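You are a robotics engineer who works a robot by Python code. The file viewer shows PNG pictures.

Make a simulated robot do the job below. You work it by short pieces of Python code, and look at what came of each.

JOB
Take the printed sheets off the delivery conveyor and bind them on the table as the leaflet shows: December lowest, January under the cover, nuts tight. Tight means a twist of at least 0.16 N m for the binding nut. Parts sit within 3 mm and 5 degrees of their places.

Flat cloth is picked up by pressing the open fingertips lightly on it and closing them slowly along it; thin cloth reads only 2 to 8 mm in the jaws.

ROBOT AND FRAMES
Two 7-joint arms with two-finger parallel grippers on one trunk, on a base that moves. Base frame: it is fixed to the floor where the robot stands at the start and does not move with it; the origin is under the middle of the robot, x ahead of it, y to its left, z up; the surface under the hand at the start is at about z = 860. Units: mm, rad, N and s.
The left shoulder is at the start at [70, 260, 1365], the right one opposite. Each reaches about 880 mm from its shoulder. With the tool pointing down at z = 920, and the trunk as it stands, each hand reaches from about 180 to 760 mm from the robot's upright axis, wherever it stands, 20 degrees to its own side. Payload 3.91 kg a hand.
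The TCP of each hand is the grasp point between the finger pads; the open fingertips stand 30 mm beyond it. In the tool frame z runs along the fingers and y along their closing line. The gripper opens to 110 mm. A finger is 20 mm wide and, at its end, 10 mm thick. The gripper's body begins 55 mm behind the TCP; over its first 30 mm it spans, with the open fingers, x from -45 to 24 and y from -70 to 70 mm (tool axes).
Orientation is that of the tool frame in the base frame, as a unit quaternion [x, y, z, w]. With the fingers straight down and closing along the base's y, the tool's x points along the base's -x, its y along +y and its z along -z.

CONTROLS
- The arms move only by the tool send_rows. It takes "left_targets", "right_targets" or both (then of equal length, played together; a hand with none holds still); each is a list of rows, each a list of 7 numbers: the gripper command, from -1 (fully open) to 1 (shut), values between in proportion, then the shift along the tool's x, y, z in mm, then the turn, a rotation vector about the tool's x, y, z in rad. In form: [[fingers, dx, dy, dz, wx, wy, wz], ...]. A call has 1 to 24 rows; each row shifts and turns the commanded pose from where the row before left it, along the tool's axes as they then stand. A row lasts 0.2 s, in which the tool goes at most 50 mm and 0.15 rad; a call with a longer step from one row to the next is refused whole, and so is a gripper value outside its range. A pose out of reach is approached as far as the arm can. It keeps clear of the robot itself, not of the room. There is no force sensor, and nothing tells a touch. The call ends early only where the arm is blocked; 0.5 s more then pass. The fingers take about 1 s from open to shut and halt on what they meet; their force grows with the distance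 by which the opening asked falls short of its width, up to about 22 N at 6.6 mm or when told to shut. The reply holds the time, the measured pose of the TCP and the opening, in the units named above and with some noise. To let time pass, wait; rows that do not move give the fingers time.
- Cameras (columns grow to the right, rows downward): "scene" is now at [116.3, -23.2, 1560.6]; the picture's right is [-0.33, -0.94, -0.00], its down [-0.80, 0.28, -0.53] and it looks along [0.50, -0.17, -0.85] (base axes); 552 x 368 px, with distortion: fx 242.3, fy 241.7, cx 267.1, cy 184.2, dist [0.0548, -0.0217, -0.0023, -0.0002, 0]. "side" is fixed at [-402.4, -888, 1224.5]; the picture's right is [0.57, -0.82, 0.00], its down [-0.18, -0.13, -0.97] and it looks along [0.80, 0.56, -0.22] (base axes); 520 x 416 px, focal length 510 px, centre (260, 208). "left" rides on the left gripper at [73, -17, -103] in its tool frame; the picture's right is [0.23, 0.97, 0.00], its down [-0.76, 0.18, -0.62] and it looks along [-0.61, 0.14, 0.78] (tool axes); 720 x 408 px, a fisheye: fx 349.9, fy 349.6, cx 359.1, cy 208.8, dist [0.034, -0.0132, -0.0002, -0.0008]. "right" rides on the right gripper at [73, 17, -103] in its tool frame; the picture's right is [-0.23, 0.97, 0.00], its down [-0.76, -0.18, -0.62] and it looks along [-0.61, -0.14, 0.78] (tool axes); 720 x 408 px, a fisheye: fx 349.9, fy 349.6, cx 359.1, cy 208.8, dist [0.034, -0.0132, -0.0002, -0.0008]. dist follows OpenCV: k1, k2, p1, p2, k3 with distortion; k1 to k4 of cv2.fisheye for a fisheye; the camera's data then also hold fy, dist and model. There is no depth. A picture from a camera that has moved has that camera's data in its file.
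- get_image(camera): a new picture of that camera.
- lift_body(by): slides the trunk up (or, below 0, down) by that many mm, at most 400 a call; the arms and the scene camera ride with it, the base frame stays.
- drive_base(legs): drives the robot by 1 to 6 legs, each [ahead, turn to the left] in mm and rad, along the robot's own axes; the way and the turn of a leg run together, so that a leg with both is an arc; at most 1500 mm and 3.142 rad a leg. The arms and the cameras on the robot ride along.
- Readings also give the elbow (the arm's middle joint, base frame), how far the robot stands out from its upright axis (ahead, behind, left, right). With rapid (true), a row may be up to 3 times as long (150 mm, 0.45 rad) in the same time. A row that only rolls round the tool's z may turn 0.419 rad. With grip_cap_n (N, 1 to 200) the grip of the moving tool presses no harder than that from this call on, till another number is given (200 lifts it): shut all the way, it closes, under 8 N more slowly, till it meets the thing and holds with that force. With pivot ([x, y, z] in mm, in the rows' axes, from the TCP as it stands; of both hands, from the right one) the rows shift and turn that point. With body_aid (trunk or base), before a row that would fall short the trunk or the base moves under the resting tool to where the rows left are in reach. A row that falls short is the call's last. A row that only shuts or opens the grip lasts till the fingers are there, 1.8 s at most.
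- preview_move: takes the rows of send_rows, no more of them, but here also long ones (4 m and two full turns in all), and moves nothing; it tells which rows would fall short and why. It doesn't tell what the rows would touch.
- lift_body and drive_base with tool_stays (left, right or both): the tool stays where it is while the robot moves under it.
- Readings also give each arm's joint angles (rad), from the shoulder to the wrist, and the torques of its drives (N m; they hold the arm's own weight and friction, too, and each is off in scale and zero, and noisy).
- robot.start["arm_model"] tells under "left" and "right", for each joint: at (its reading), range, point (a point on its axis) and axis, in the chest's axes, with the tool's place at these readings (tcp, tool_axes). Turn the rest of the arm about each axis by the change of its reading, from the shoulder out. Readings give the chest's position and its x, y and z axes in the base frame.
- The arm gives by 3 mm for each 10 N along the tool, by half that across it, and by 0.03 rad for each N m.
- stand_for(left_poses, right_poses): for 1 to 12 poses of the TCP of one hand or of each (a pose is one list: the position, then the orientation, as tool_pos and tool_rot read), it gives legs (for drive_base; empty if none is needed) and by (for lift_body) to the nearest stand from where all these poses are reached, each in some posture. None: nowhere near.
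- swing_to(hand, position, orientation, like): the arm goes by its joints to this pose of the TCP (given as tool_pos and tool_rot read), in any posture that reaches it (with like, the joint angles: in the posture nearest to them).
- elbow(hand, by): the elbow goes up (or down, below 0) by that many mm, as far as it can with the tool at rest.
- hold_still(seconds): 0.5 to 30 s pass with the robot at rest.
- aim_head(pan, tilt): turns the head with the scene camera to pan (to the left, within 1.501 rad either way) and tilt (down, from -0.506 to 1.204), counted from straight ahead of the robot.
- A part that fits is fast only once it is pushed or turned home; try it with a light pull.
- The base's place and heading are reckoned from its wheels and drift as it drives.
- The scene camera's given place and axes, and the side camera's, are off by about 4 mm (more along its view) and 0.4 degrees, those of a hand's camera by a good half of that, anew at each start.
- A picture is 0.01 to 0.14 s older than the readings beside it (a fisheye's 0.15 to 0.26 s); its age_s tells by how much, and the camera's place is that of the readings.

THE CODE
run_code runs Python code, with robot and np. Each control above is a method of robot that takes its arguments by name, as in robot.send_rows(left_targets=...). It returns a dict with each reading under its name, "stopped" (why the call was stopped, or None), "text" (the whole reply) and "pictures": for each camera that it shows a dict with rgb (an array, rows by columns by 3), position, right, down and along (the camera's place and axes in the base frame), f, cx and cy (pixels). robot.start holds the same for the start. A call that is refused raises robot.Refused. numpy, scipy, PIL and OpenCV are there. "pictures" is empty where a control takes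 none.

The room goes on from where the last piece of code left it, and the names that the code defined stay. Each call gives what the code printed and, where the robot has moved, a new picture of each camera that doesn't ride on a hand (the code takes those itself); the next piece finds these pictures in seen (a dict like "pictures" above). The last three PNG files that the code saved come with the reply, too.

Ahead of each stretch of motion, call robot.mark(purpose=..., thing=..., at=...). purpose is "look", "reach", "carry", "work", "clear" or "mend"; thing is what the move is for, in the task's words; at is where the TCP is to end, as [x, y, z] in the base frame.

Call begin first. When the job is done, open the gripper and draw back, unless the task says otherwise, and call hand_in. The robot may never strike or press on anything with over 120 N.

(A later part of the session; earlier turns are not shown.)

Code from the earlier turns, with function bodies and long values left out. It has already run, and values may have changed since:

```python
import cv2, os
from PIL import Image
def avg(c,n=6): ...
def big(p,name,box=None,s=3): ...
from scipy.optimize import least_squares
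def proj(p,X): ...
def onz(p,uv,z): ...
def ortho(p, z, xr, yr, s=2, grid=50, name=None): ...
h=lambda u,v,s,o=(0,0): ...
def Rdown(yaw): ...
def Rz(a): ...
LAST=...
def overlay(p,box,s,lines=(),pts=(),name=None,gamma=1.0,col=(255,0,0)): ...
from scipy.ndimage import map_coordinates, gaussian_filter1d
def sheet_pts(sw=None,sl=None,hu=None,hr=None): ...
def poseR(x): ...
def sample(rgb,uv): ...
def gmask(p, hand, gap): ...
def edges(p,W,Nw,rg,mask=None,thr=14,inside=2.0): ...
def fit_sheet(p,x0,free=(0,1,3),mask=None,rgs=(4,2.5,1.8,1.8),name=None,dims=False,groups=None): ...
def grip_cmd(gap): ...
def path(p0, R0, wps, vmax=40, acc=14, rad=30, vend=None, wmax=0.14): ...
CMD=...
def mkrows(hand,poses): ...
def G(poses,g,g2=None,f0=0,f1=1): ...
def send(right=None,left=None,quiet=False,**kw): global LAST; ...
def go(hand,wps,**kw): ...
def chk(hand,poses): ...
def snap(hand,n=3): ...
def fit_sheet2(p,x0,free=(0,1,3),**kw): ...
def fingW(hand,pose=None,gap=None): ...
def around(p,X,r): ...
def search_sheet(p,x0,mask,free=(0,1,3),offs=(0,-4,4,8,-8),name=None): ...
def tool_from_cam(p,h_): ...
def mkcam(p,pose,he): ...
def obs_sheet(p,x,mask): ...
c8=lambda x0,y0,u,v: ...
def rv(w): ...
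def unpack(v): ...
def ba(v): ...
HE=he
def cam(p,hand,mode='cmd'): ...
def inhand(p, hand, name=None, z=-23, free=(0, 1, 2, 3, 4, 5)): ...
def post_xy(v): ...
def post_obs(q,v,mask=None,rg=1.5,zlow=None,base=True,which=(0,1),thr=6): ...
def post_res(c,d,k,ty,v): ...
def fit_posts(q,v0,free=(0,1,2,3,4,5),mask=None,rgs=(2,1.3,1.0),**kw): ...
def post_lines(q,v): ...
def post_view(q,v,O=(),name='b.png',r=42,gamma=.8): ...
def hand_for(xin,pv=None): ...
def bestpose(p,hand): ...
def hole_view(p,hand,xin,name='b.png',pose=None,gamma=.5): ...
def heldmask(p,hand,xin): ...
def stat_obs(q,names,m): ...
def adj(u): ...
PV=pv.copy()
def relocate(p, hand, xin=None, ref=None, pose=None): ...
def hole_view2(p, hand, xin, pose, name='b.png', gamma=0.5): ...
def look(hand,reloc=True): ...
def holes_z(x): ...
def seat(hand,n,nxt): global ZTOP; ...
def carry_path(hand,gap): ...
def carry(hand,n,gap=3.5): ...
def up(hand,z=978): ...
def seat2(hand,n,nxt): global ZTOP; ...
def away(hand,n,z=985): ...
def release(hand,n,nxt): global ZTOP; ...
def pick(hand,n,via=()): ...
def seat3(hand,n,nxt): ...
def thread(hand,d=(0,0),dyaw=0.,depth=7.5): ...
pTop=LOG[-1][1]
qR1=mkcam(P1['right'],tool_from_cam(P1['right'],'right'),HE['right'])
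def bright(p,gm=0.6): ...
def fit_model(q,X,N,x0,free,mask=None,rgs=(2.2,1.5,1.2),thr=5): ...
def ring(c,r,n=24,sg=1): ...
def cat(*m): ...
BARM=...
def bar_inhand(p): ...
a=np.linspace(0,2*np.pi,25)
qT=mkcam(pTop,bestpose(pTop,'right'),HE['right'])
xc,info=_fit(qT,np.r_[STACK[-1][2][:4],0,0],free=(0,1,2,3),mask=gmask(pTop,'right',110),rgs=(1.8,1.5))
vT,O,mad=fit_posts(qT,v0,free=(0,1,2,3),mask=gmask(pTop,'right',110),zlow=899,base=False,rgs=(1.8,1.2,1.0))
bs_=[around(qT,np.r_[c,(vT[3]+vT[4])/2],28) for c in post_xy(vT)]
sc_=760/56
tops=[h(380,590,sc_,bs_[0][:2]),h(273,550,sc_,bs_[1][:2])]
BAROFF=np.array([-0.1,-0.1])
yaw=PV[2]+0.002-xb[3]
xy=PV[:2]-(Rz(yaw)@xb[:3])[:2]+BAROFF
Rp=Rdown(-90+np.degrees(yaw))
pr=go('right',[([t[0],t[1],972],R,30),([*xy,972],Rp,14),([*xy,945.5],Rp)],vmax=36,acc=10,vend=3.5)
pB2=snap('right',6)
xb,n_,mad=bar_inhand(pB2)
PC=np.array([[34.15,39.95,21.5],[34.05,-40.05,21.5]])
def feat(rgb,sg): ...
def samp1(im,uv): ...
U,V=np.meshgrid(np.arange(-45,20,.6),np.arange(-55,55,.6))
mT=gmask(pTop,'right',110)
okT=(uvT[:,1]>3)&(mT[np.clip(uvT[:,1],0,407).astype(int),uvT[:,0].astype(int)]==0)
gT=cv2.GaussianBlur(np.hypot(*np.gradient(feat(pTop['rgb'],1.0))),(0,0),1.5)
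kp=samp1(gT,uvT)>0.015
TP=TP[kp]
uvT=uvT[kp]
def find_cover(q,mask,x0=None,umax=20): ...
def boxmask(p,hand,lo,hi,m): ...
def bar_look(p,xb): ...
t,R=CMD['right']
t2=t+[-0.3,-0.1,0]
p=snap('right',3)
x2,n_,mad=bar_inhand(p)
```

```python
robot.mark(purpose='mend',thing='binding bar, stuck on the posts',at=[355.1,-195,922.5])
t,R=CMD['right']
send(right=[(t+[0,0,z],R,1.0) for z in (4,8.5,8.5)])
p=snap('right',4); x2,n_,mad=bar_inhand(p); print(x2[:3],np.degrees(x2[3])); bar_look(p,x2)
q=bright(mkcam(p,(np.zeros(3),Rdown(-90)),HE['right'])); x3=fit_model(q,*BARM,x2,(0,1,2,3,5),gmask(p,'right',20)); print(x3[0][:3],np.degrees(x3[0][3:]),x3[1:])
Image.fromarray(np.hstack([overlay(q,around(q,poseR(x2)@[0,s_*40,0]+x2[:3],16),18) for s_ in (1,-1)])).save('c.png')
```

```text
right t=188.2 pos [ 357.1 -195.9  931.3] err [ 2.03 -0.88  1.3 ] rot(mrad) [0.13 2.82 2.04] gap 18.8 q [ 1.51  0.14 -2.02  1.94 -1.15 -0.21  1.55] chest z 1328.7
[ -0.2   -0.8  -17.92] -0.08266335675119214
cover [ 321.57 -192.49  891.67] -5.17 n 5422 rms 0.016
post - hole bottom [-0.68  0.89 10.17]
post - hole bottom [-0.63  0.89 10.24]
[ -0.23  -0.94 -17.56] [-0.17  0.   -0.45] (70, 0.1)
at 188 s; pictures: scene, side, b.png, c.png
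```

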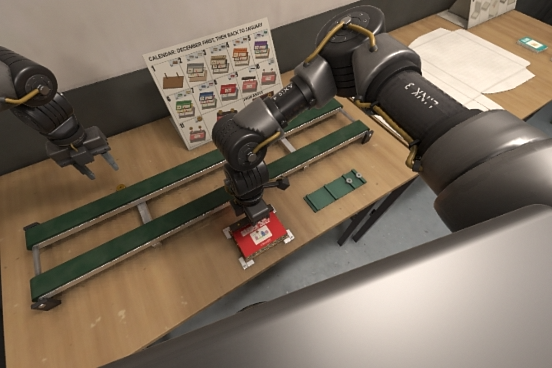

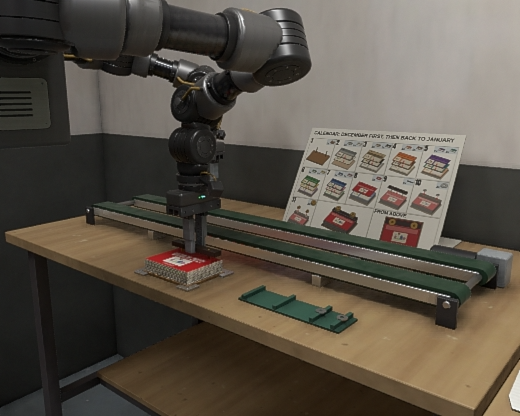

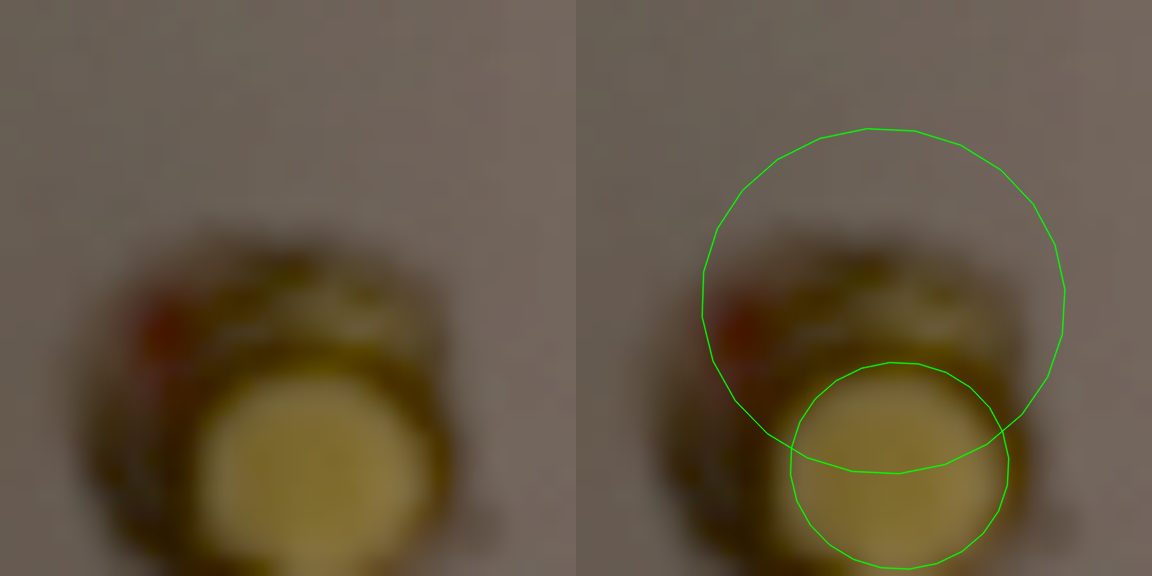

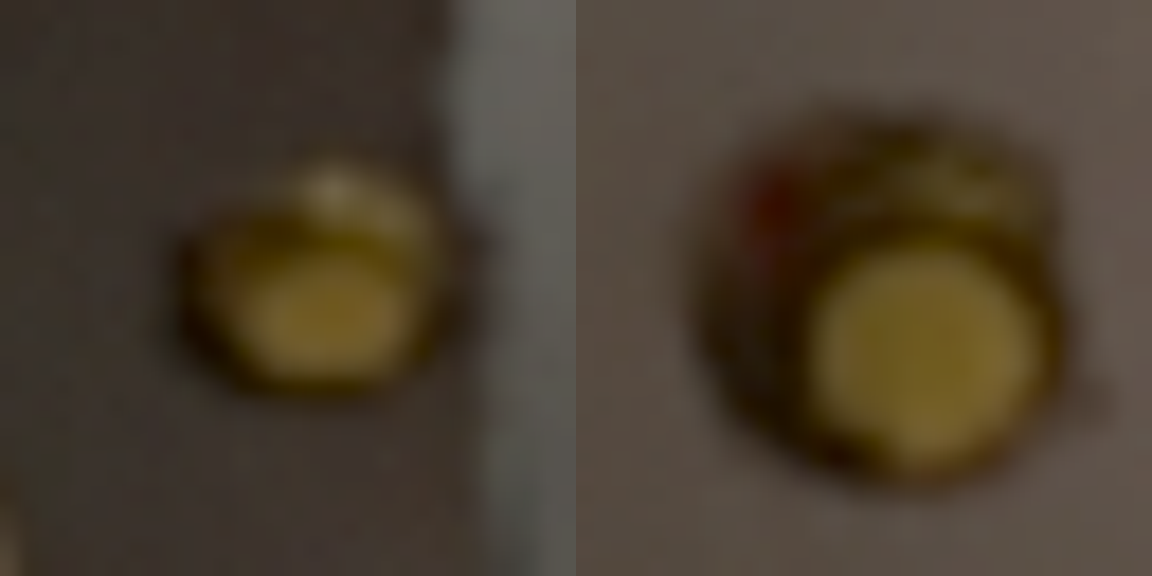

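```python
t,R=CMD['right']; t2=t+[-1.0,1.2,0]
send(right=[(t2-[0,0,z],R,1.0) for z in (0,1,3,5.5,5.5)])
p=snap('right',4); x2,n_,mad=bar_inhand(p); print(x2[:3],np.degrees(x2[3])); bar_look(p,x2)
```

```text
right t=189.4 pos [ 355.4 -194.8  926.5] err [ 1.33 -0.98  2.  ] rot(mrad) [7.13 1.08 4.87] gap 19.1 q [ 1.5   0.14 -2.03  1.94 -1.15 -0.22  1.54] chest z 1328.9
[ -0.12  -1.6  -16.48] -0.4207976009924825
cover [ 321.55 -192.48  890.4 ] -5.15 n 5321 rms 0.017
post - hole bottom [ 0.37  0.49 11.73]
post - hole bottom [ 0.87  0.44 12.36]
at 189 s; pictures: scene, side, b.png
```

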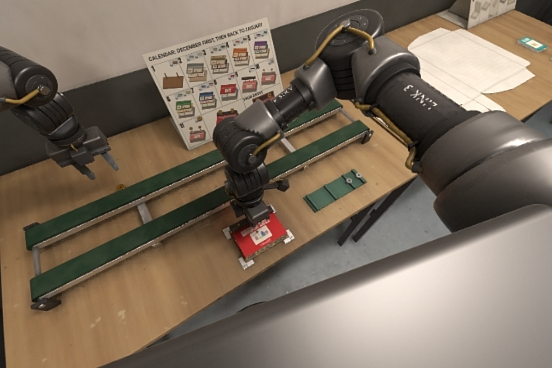

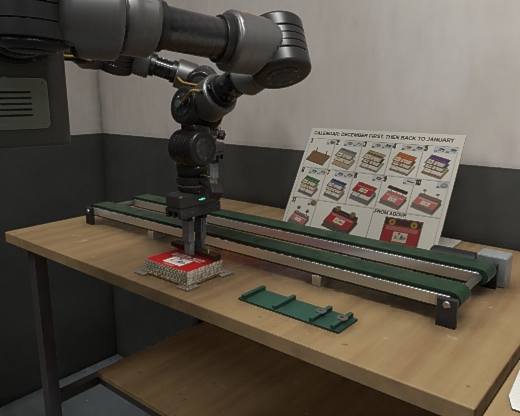

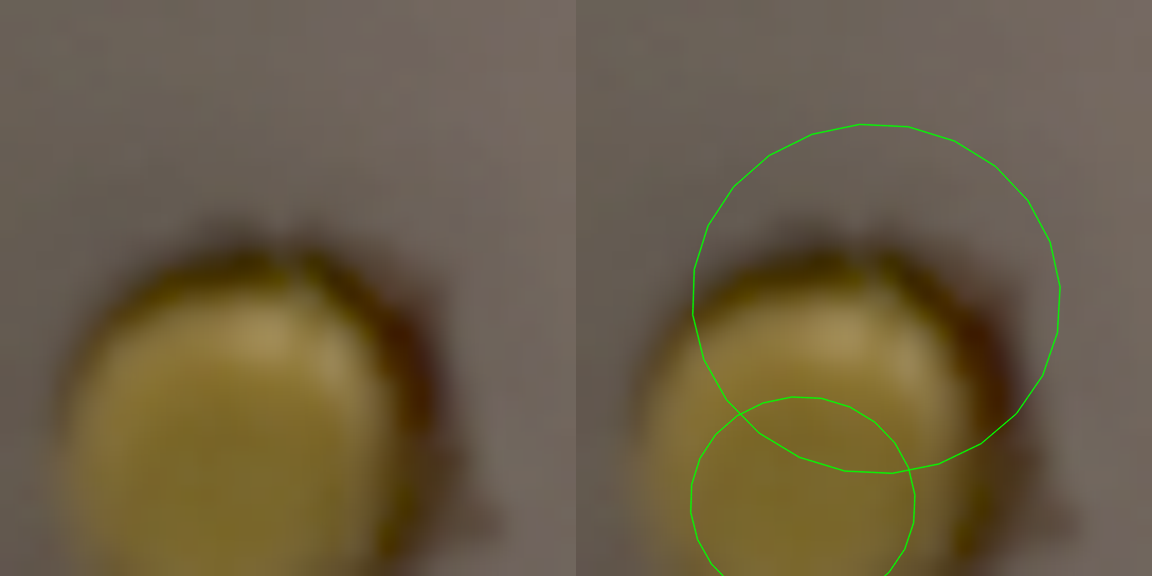

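```python
def bar6(p,x0):
    q=bright(mkcam(p,(np.zeros(3),Rdown(-90)),HE['right'])); return fit_model(q,*BARM,x0,(0,1,2,3,5),gmask(p,'right',20))
x3=bar6(p,x2); print(x3[0][:3],np.degrees(x3[0][3:]),x3[1:]); bar_look(p,x3[0])
q=bright(mkcam(p,(np.zeros(3),Rdown(-90)),HE['right'])); x3=x3[0]
ls=[np.c_[3.8*np.cos(a),s_*40+3.8*np.sin(a),0*a]@poseR(x3).T+x3[:3] for s_ in(1,-1)]+[np.array([(10,65,0),(10,-65,0),(-10,-65,0),(-10,65,0)])@poseR(x3).T+x3[:3]]
Image.fromarray(np.vstack([np.hstack([overlay(q,around(q,poseR(x3)@[0,s_*40,0]+x3[:3],20),12,l_,col=(0,255,0)) for s_ in (1,-1)]) for l_ in ([],ls)])).save('b.png')
overlay(q,(260,0,460,280),3.3,ls,name='a.png',col=(0,255,0))
D3=avg('side',8); big(bright(D3,.7),'c.png',(160,230,235,285),18)
print(LAST['right_joint torques'])
```

```text
[ -0.11  -1.57 -16.51] [-0.44  0.   -0.04] (70, 0.11)
cover [ 321.55 -192.48  890.4 ] -5.15 n 5321 rms 0.017
post - hole bottom [ 0.34  0.47 11.79]
post - hole bottom [ 0.87  0.42 12.36]
[20.46, -1.24, 4.3, 0.95, 0.13, -0.01, -0.02]
at 189 s; pictures: b.png, a.png, c.png
```

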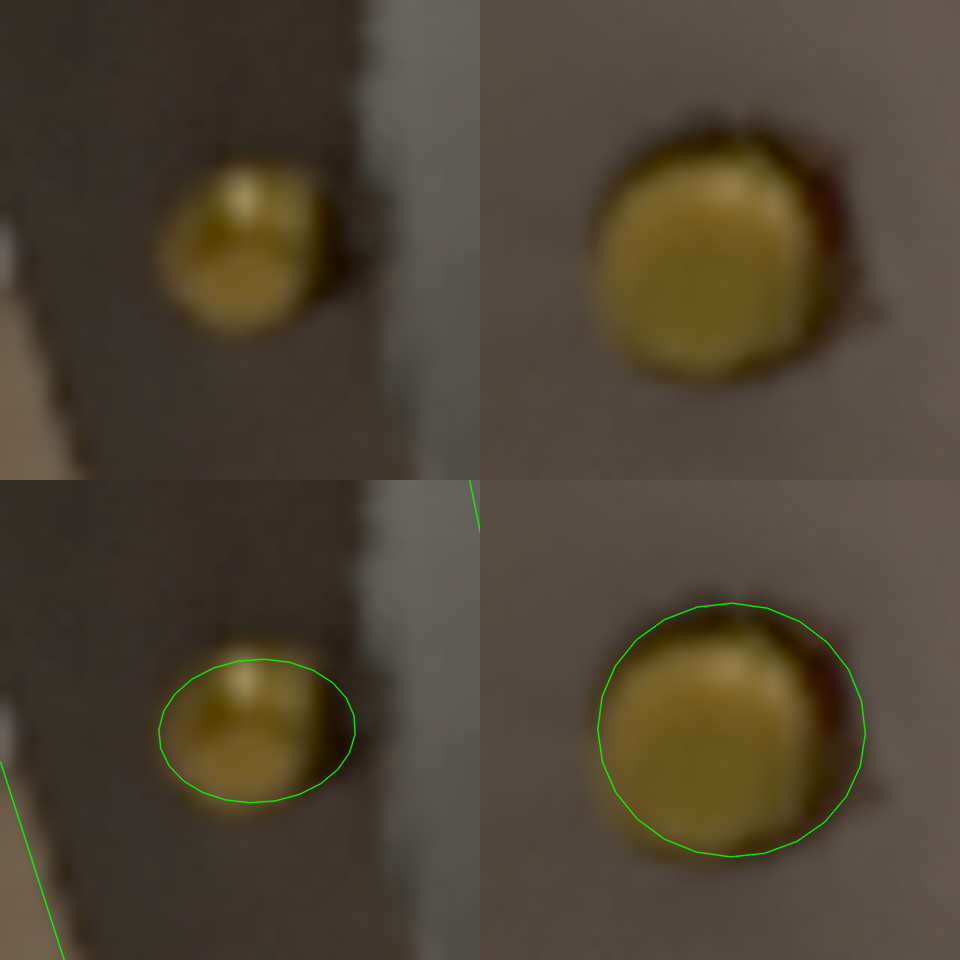

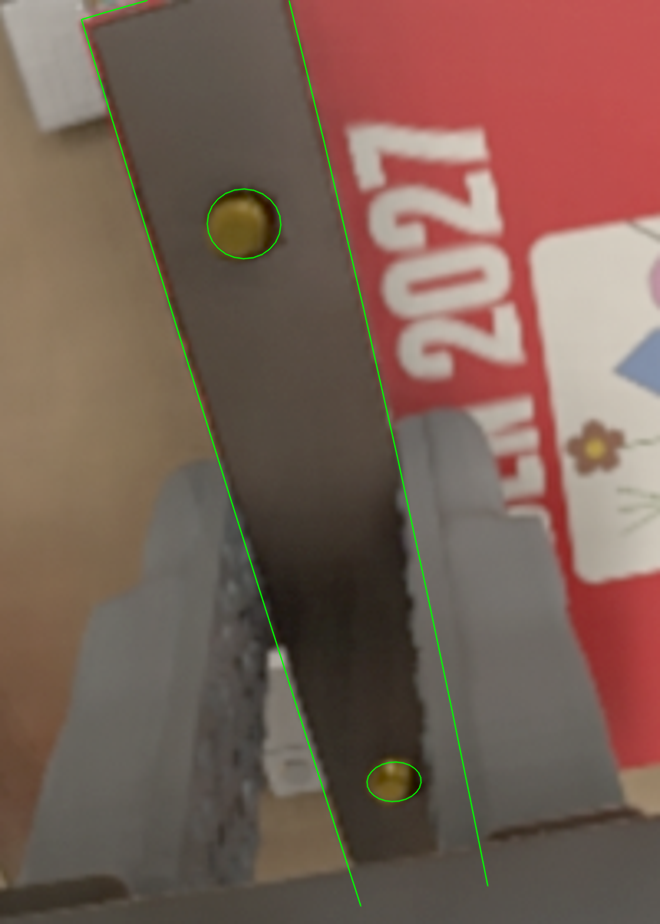

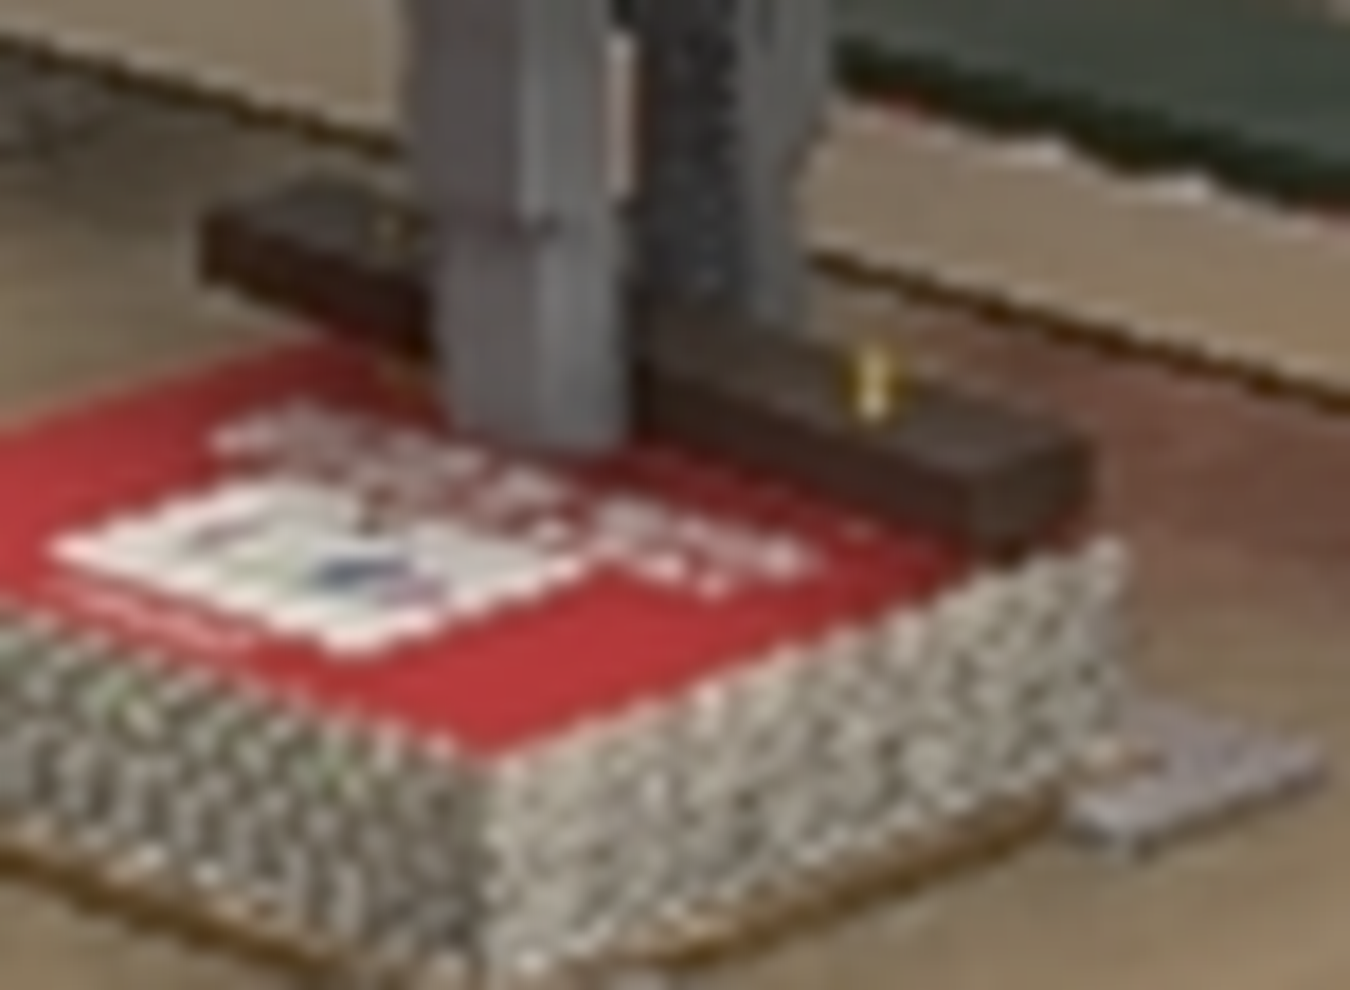

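```python
send(right=[(*CMD['right'],grip_cmd(34))])
p=snap('right',4); c=bestpose(p,'right'); q=bright(mkcam(p,c,HE['right']))
for z0 in (901,910):
    x=fit_model(q,*BARM,[355.4,-195.2,z0,PV[2],0,0],(0,1,2,3),gmask(p,'right',34)); print(x[0][:3],np.degrees(x[0][3]),x[1:])
big(bright(p,.7),'a.png',None,2); big(bright(avg('side',6),.7),'c.png',(160,230,235,285),18)
```

```text
right t=190.2 pos [ 356.2 -195.2  924.2] err [ 2.13 -1.38 -0.3 ] rot(mrad) [-7.13 -1.08  2.04] gap 34.4 q [ 1.5   0.13 -2.03  1.93 -1.16 -0.23  1.55] chest z 1328.8
[ 355.39 -196.34  904.15] -5.473277163828964 (72, 0.52)
[ 354.86 -197.56  910.4 ] -5.5245235967806305 (77, 0.22)
at 190 s; pictures: scene, side, a.png, c.png
```

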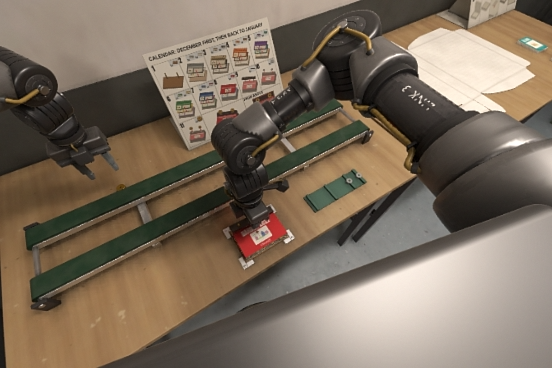

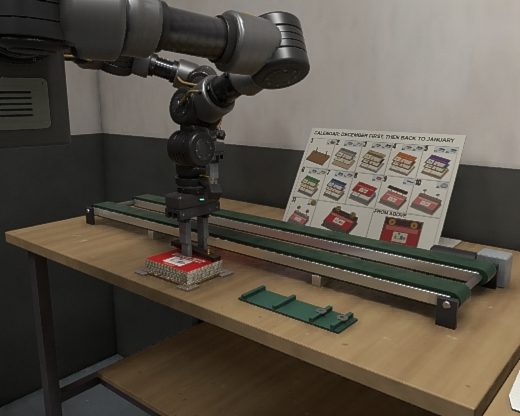

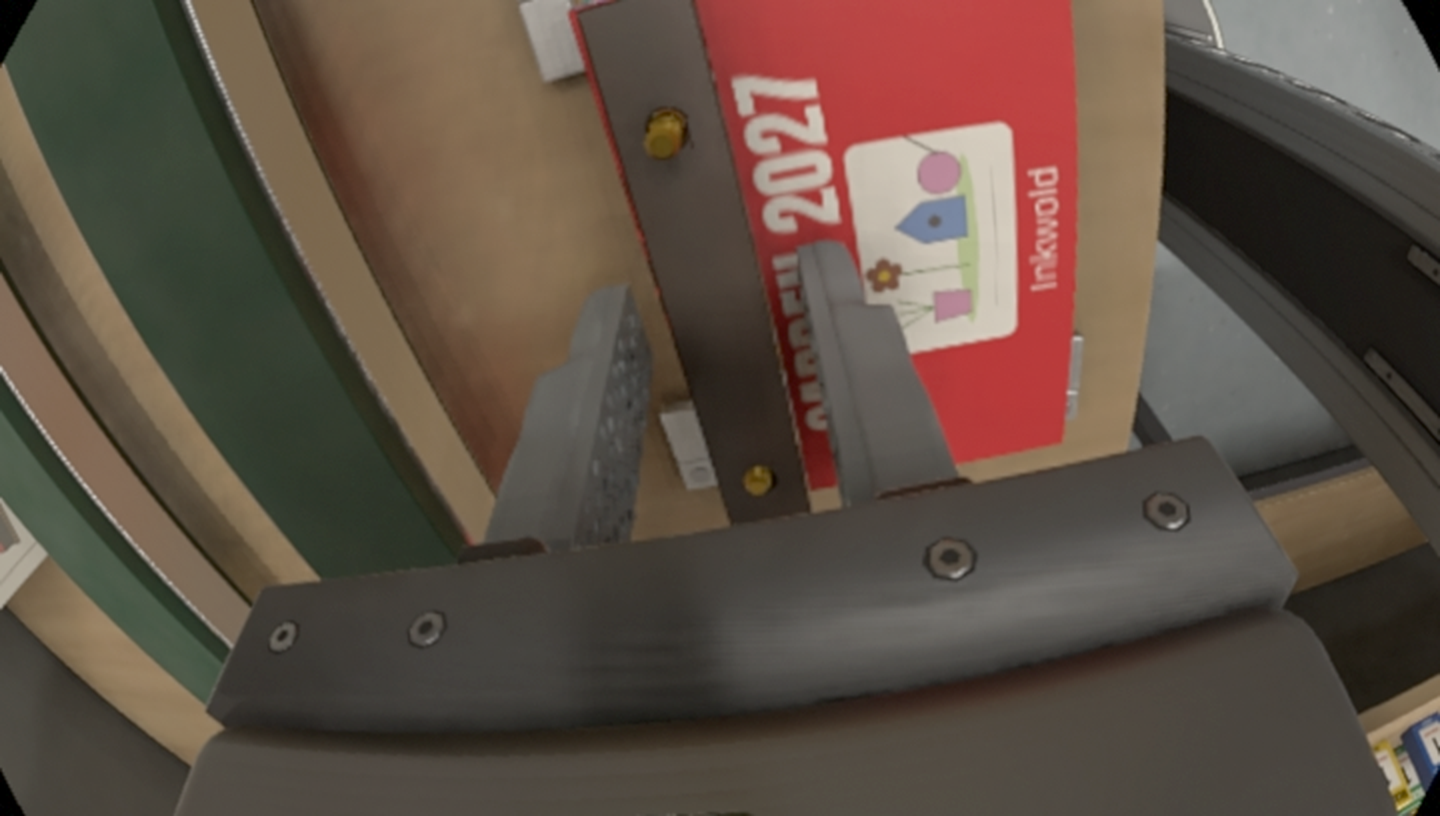

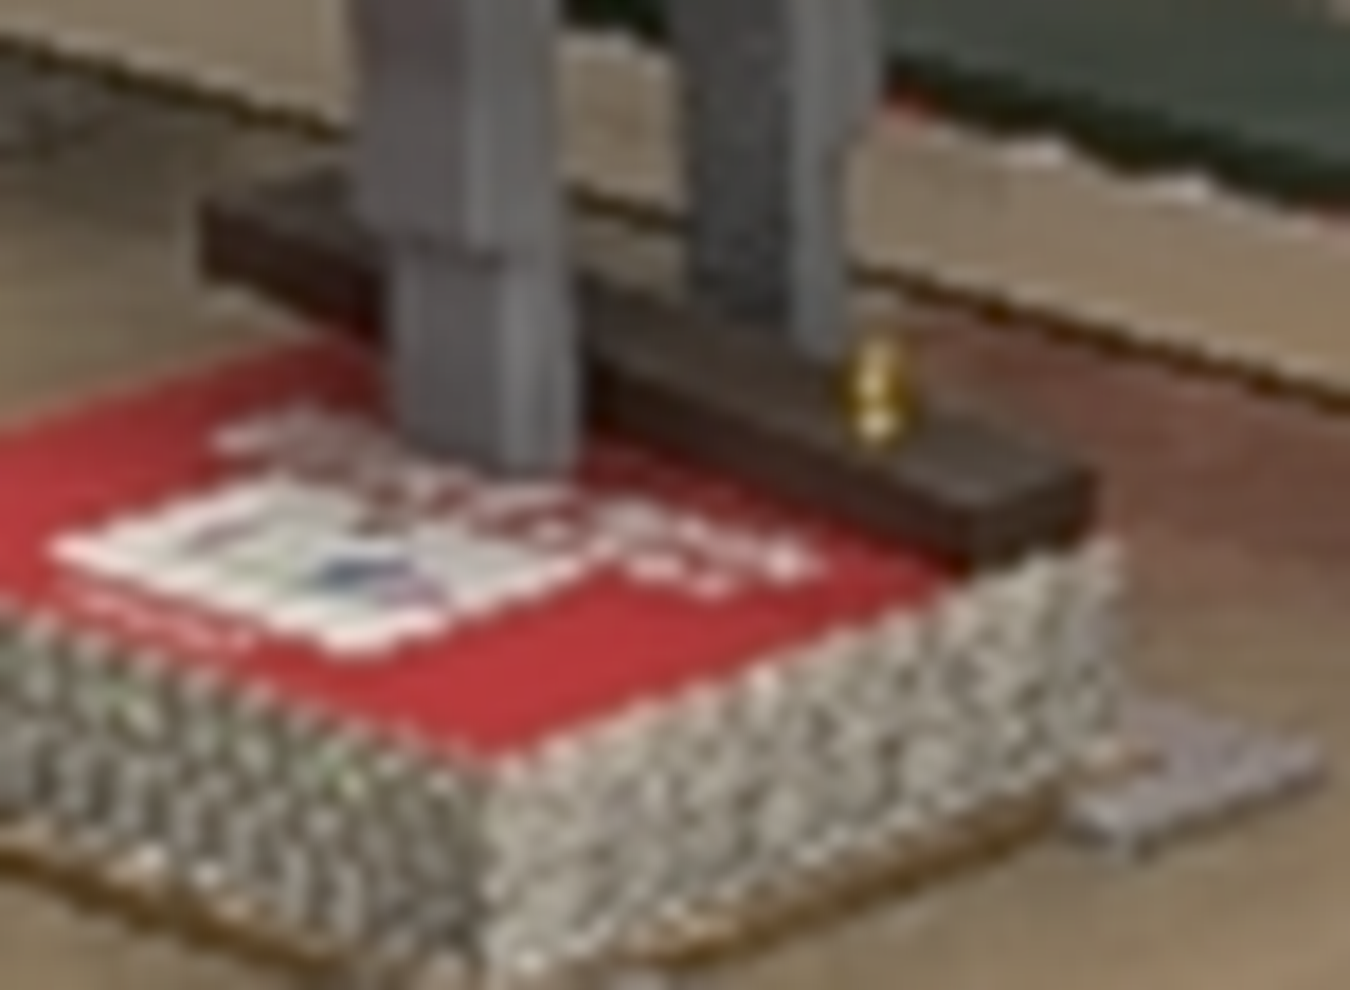

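```python
x3=fit_model(q,*BARM,[355.2,-197,908.5,PV[2],0,0.035],(0,1,2,3,5),gmask(p,'right',34)); print(x3[0][:3],np.degrees(x3[0][3:]),x3[1:]); x3=x3[0]
qq=mkcam(p,c,HE['right']); xcv=find_cover(qq,boxmask(p,'right',(-13,-68,-30),(11,66,-14),gmask(p,'right',34))); PT=PC@poseR(xcv).T+xcv[:3]
circ=lambda c_,r: np.c_[c_[0]+r*np.cos(a),c_[1]+r*np.sin(a),0*a+c_[2]]
for k,s_ in enumerate((1,-1)): print('post - hole top',PT[k]-(poseR(x3)@[0,s_*40,0]+x3[:3]),'bottom',PT[k]-(poseR(x3)@[0,s_*40,-10]+x3[:3]))
ls=[np.c_[3.8*np.cos(a),s_*40+3.8*np.sin(a),0*a]@poseR(x3).T+x3[:3] for s_ in(1,-1)]+[circ(PT[0],2.1),circ(PT[1],2.1)]
Image.fromarray(np.vstack([np.hstack([overlay(q,around(q,poseR(x3)@[0,s_*40,0]+x3[:3],18),14,l_,col=(0,255,0)) for s_ in (1,-1)]) for l_ in ([],ls)])).save('b.png')
```

```text
[ 355.83 -196.04  902.94] [-4.48  0.   10.06] (73, 0.19)
cover [ 321.73 -193.02  890.23] -5.21 n 4671 rms 0.018
post - hole top [0.46 0.44 1.81] bottom [ 0.32 -1.31 11.66]
post - hole top [-0.75 -0.7  15.79] bottom [-0.88 -2.44 25.63]
at 190 s; pictures: b.png
```

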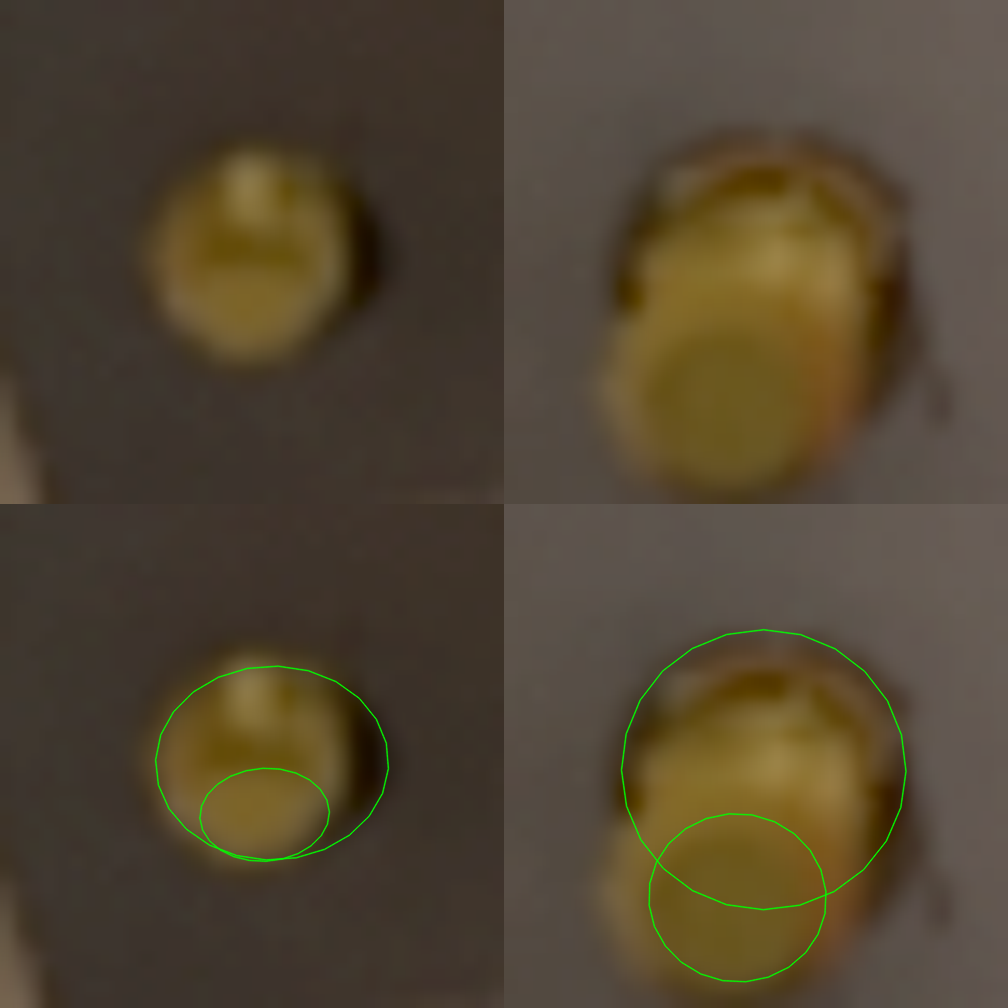

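```python
Hr=c[1]@Rdown(-90).T
for k in (0,1): print('post in the hand frame',Hr.T@(PT[k]-c[0]))
print('cover below TCP',c[0][2]-xcv[2],CMD['right'][0])
```

```text
post in the hand frame [  0.22  38.63 -11.95]
post in the hand frame [  0.15 -41.37 -12.4 ]
cover below TCP 33.66857941538228 [ 354.07 -193.82  924.5 ]
at 190 s; pictures: none, as the robot has not moved
```

```python
t,R=CMD['right']; t2=t+[0.35,0,0]
send(right=[(t2,R,1.0),(t2,R,1.0)],grip_cap_n=12)
p=snap('right',4); print('gap',p['gap']); c=bestpose(p,'right'); qq=mkcam(p,c,HE['right']); q=bright(qq)
xcv=find_cover(qq,boxmask(p,'right',(-13,-68,-30),(11,66,-14),gmask(p,'right',20))); PT=PC@poseR(xcv).T+xcv[:3]
def posts_zoom(q,PT,name='b.png'):
    Image.fromarray(np.hstack([overlay(q,around(q,X-[0,0,2],20),14) for X in PT])).save(name)
posts_zoom(q,PT); big(bright(avg('side',6),.7),'c.png',(160,230,235,285),14)
Hr=c[1]@Rdown(-90).T
for k in (0,1): print('post in the hand frame',Hr.T@(PT[k]-c[0]))
```

```text
right t=191.6 pos [ 355.2 -193.6  925. ] err [0.78 0.22 0.5 ] rot(mrad) [-7.13 -1.08  2.04] gap 19.3 q [ 1.5   0.13 -2.03  1.93 -1.16 -0.23  1.55] chest z 1328.8
gap 19.3
cover [ 321.25 -191.66  891.29] -5.24 n 5296 rms 0.016
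post in the hand frame [  0.11  38.63 -11.94]
post in the hand frame [  0.03 -41.37 -12.38]
at 192 s; pictures: scene, side, b.png, c.png
```

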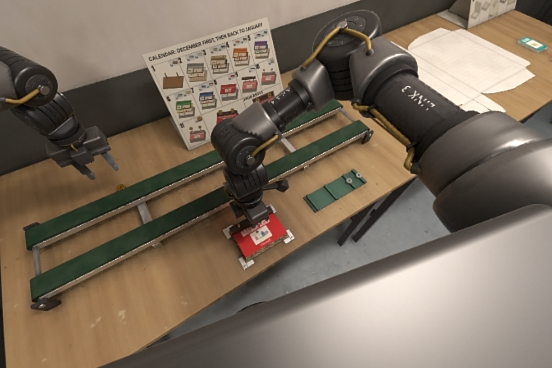

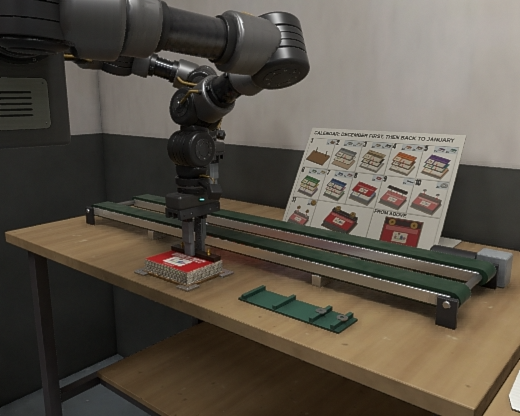

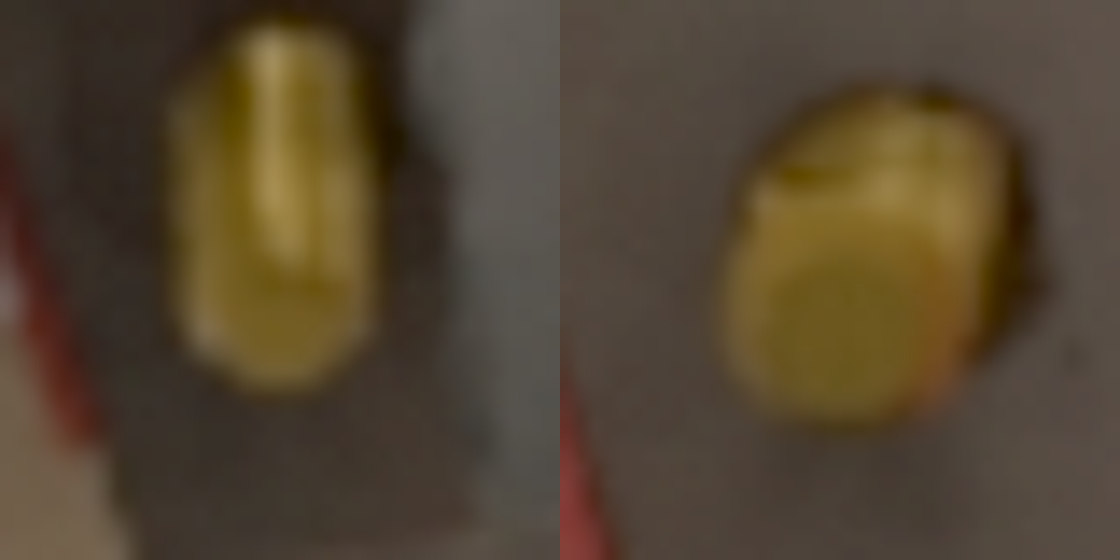

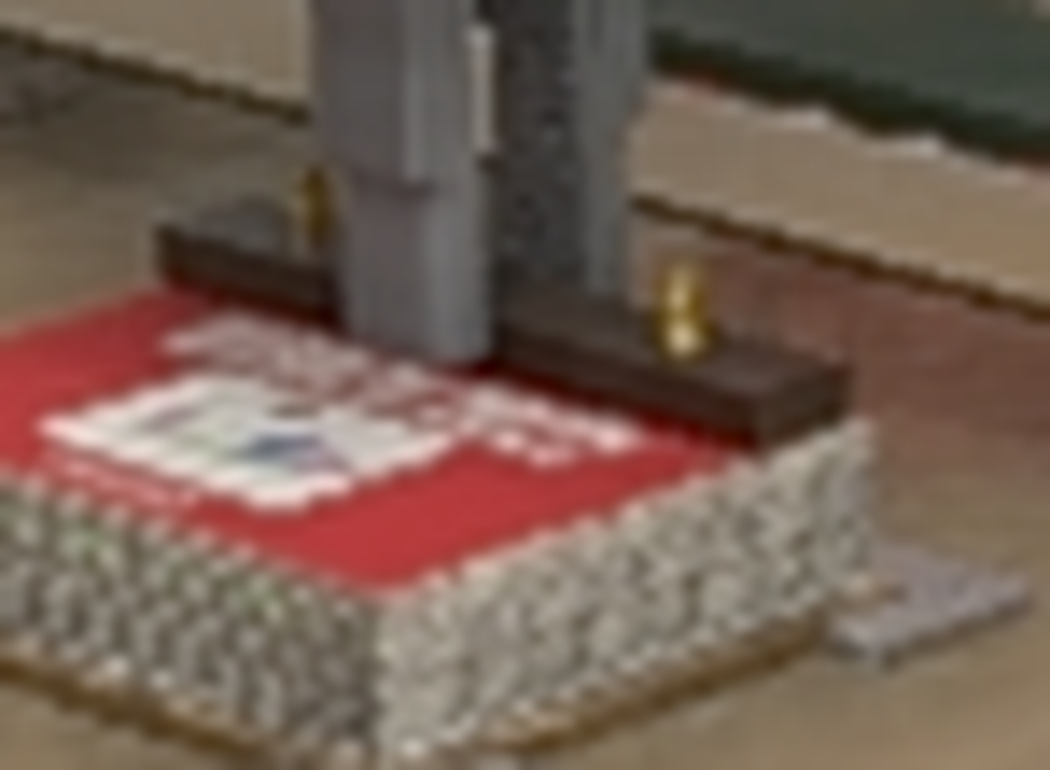

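```python
robot.mark(purpose='clear',thing='binding bar',at=[355,-195,960])
send(right=[(*CMD['right'],grip_cmd(34))])
p=snap('right',5); c=bestpose(p,'right'); qq=mkcam(p,c,HE['right']); q=bright(qq); pBar=p
xcv=find_cover(qq,boxmask(p,'right',(-13,-68,-35),(11,66,-20),gmask(p,'right',34))); PT=PC@poseR(xcv).T+xcv[:3]
BARM2=cat(ring((0,40,0),3.75,sg=-1),ring((0,-40,0),3.85,sg=-1),(np.array([(s_*10,v,0) for s_ in(1,-1) for v in np.r_[-60:60:3.]]),np.array([(s_,0,0) for s_ in(1,-1) for v in np.r_[-60:60:3.]],float)))
x3=fit_model(q,*BARM2,[*PT.mean(0)[:2],xcv[2]+10,PV[2],0,0],(0,1,2,3),gmask(p,'right',34)); print(x3[0][:3],np.degrees(x3[0][3:]),x3[1:],'above cover',x3[0][2]-xcv[2])
big(bright(p,.7),'a.png',None,2); D4=avg('side',8); big(bright(D4,.7),'c.png',(160,230,235,285),18)
Image.fromarray(np.hstack([overlay(q,around(q,X-[0,0,5],22),14,[circ(X,2.1),circ(np.r_[X[:2],xcv[2]+10],3.8)],col=(0,255,0)) for X in PT])).save('b.png')
```

```text
right t=192.4 pos [ 355.2 -194.4  923.5] err [ 0.78 -0.58 -1.  ] rot(mrad) [-7.13 -1.08  2.04] gap 34.2 q [ 1.5   0.13 -2.03  1.93 -1.15 -0.23  1.55] chest z 1328.8
cover [ 321.17 -192.    890.05] -5.22 n 4539 rms 0.016
[ 354.86 -195.78  902.97] [-5.88  0.    0.  ] (120, 0.24) above cover 12.925271164588821
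at 192 s; pictures: scene, side, a.png, c.png, b.png
```

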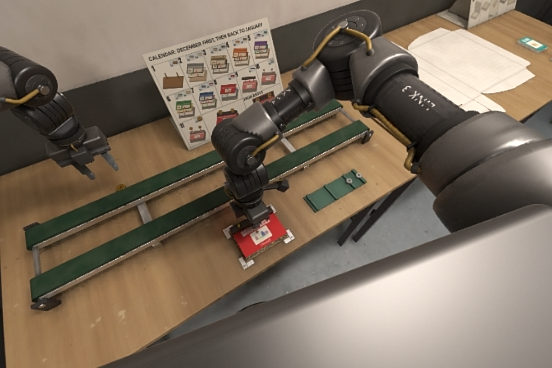

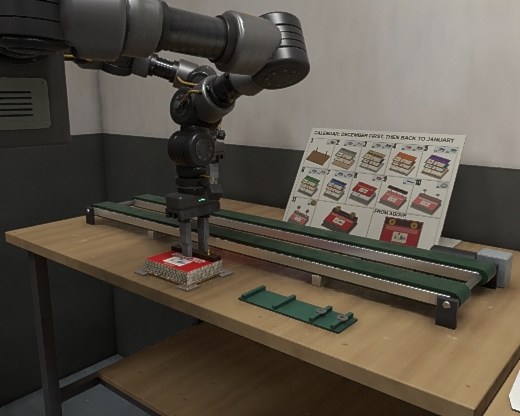

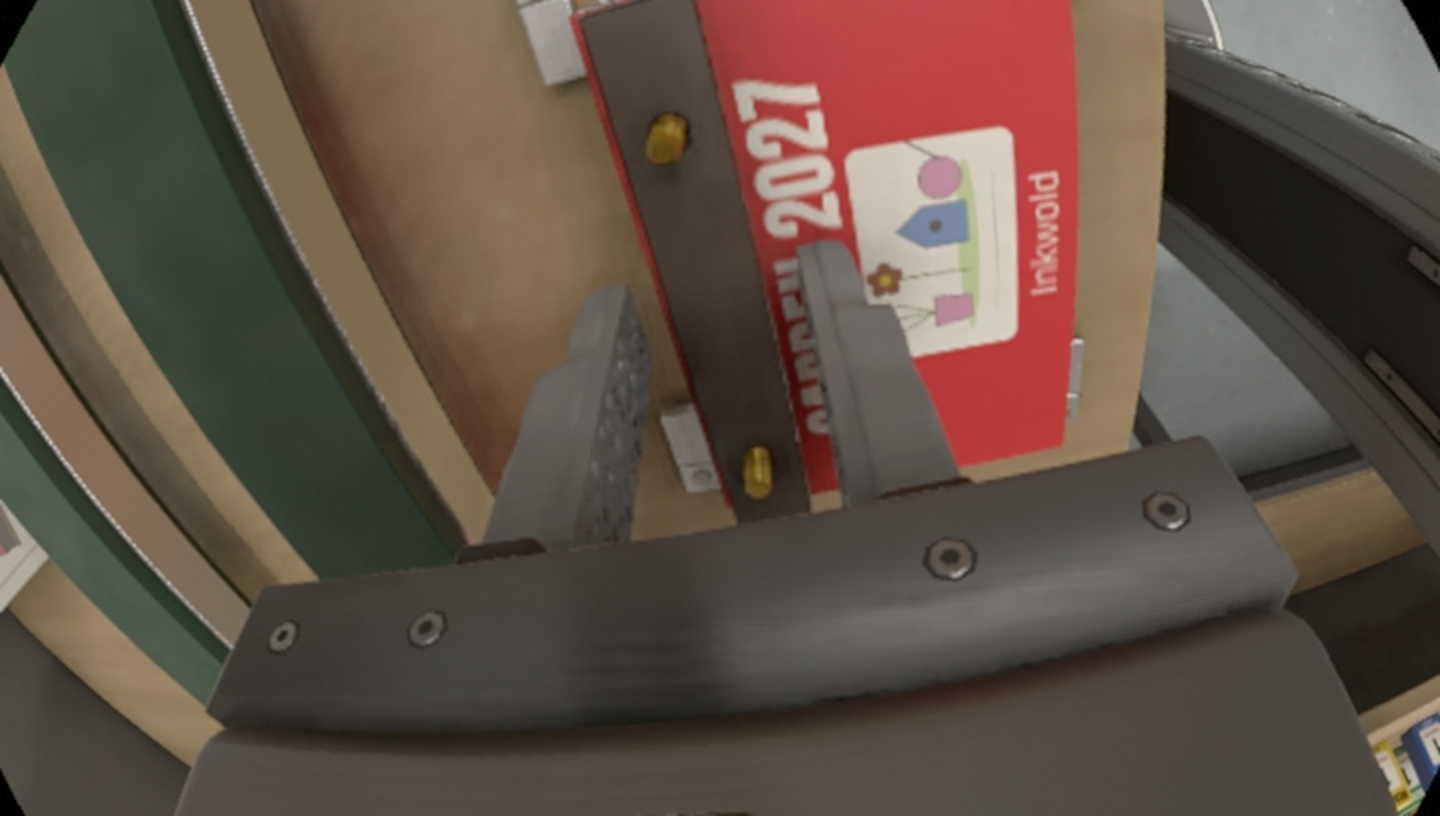

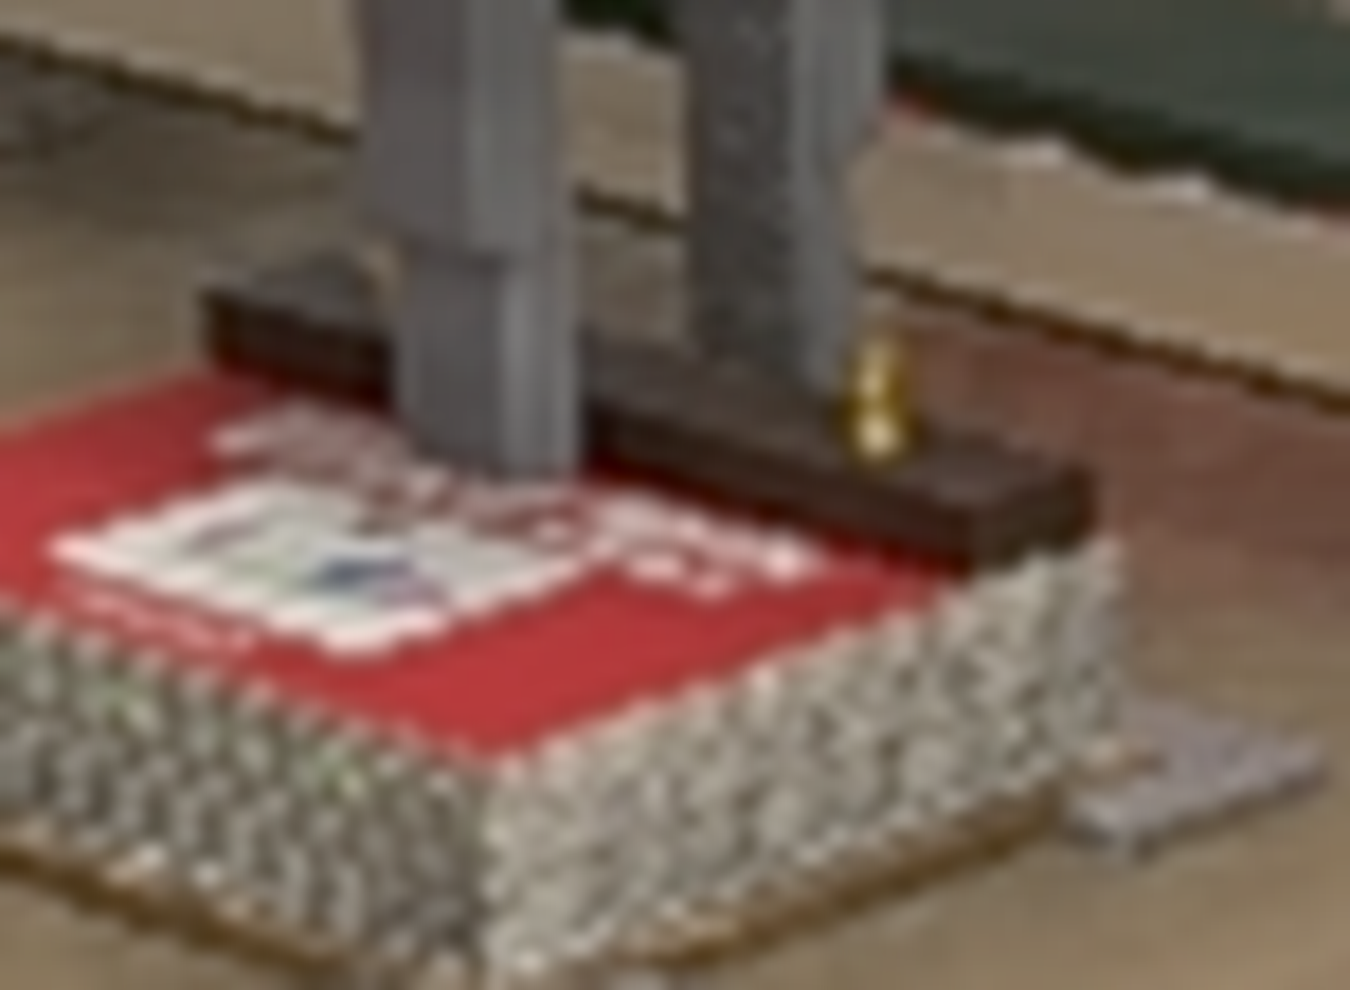

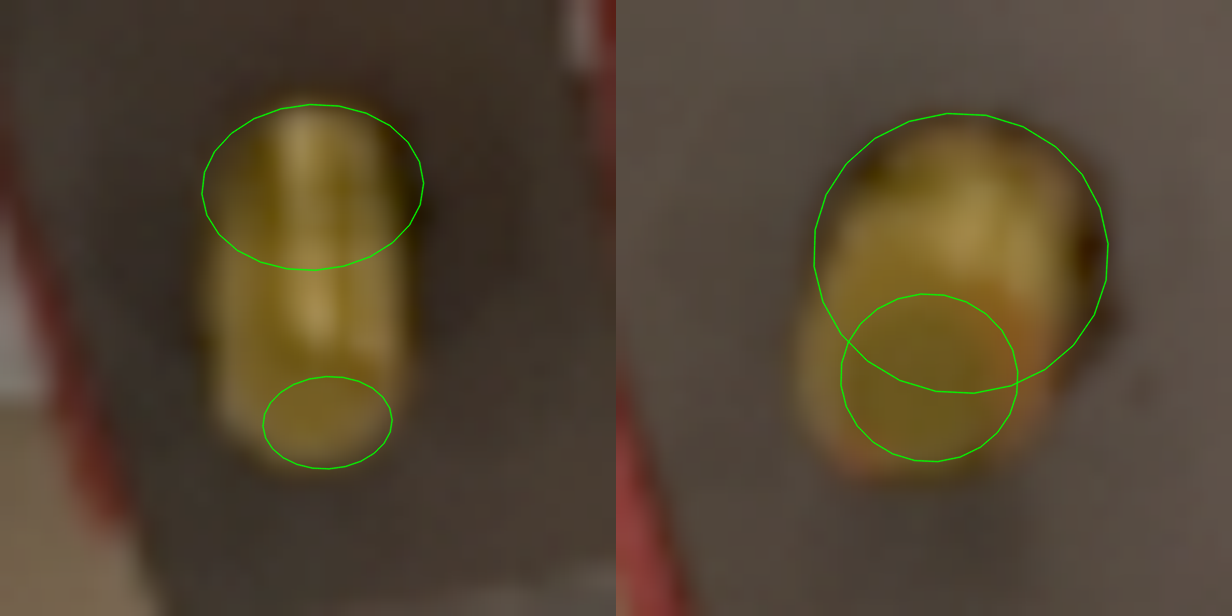

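```python
PC[0,0]+=0.4
print(onz(qR1,h(857,113,2),873.5),onz(qR1,h(774,148,2),873.5))
W1=np.array([290.3,-527.2]); W2=np.array([286.7,-567.0]); Rw=Rdown(-5.3)
robot.mark(purpose='reach',thing='first washer',at=[290.3,-527.2,899.5])
pr=go('right',[up('right',962),([*W1,950],Rw,22),([*W1,899.5],Rw)],vmax=36,acc=11,vend=3.5)
o=robot.preview_move(right_targets=mkrows('right',G(pr[1::2]+pr[-1:],0)))['text']; print(len(pr),o); assert 'every row' in o
send(right=G(pr+pr[-1:],grip_cmd(34),grip_cmd(29),0.3,0.6))
pW=snap('right',4); q=mkcam(pW,(np.zeros(3),Rdown(-90)),HE['right'])
big(bright(pW,.8),'a.png',None,2); ortho(bright(q),-26,(-30,30),(-30,30),14,grid=5,name='b.png'); big(bright(avg('side',6),.7),'c.png',(130,215,380,345),6)
```

```text
[ 291.29 -526.39  873.5 ] [ 287.72 -566.35  873.5 ]
21 every row is in reach
right t=197.1 pos [ 290.9 -528.   899.5] err [ 0.6 -0.8  0. ] rot(mrad) [ 0.09  2.   -3.52] gap 29.3 q [ 1.54  0.96 -2.13  1.82 -1.   -0.15 -0.97] chest z 1320.2
at 197 s; pictures: scene, side, a.png, b.png, c.png
```

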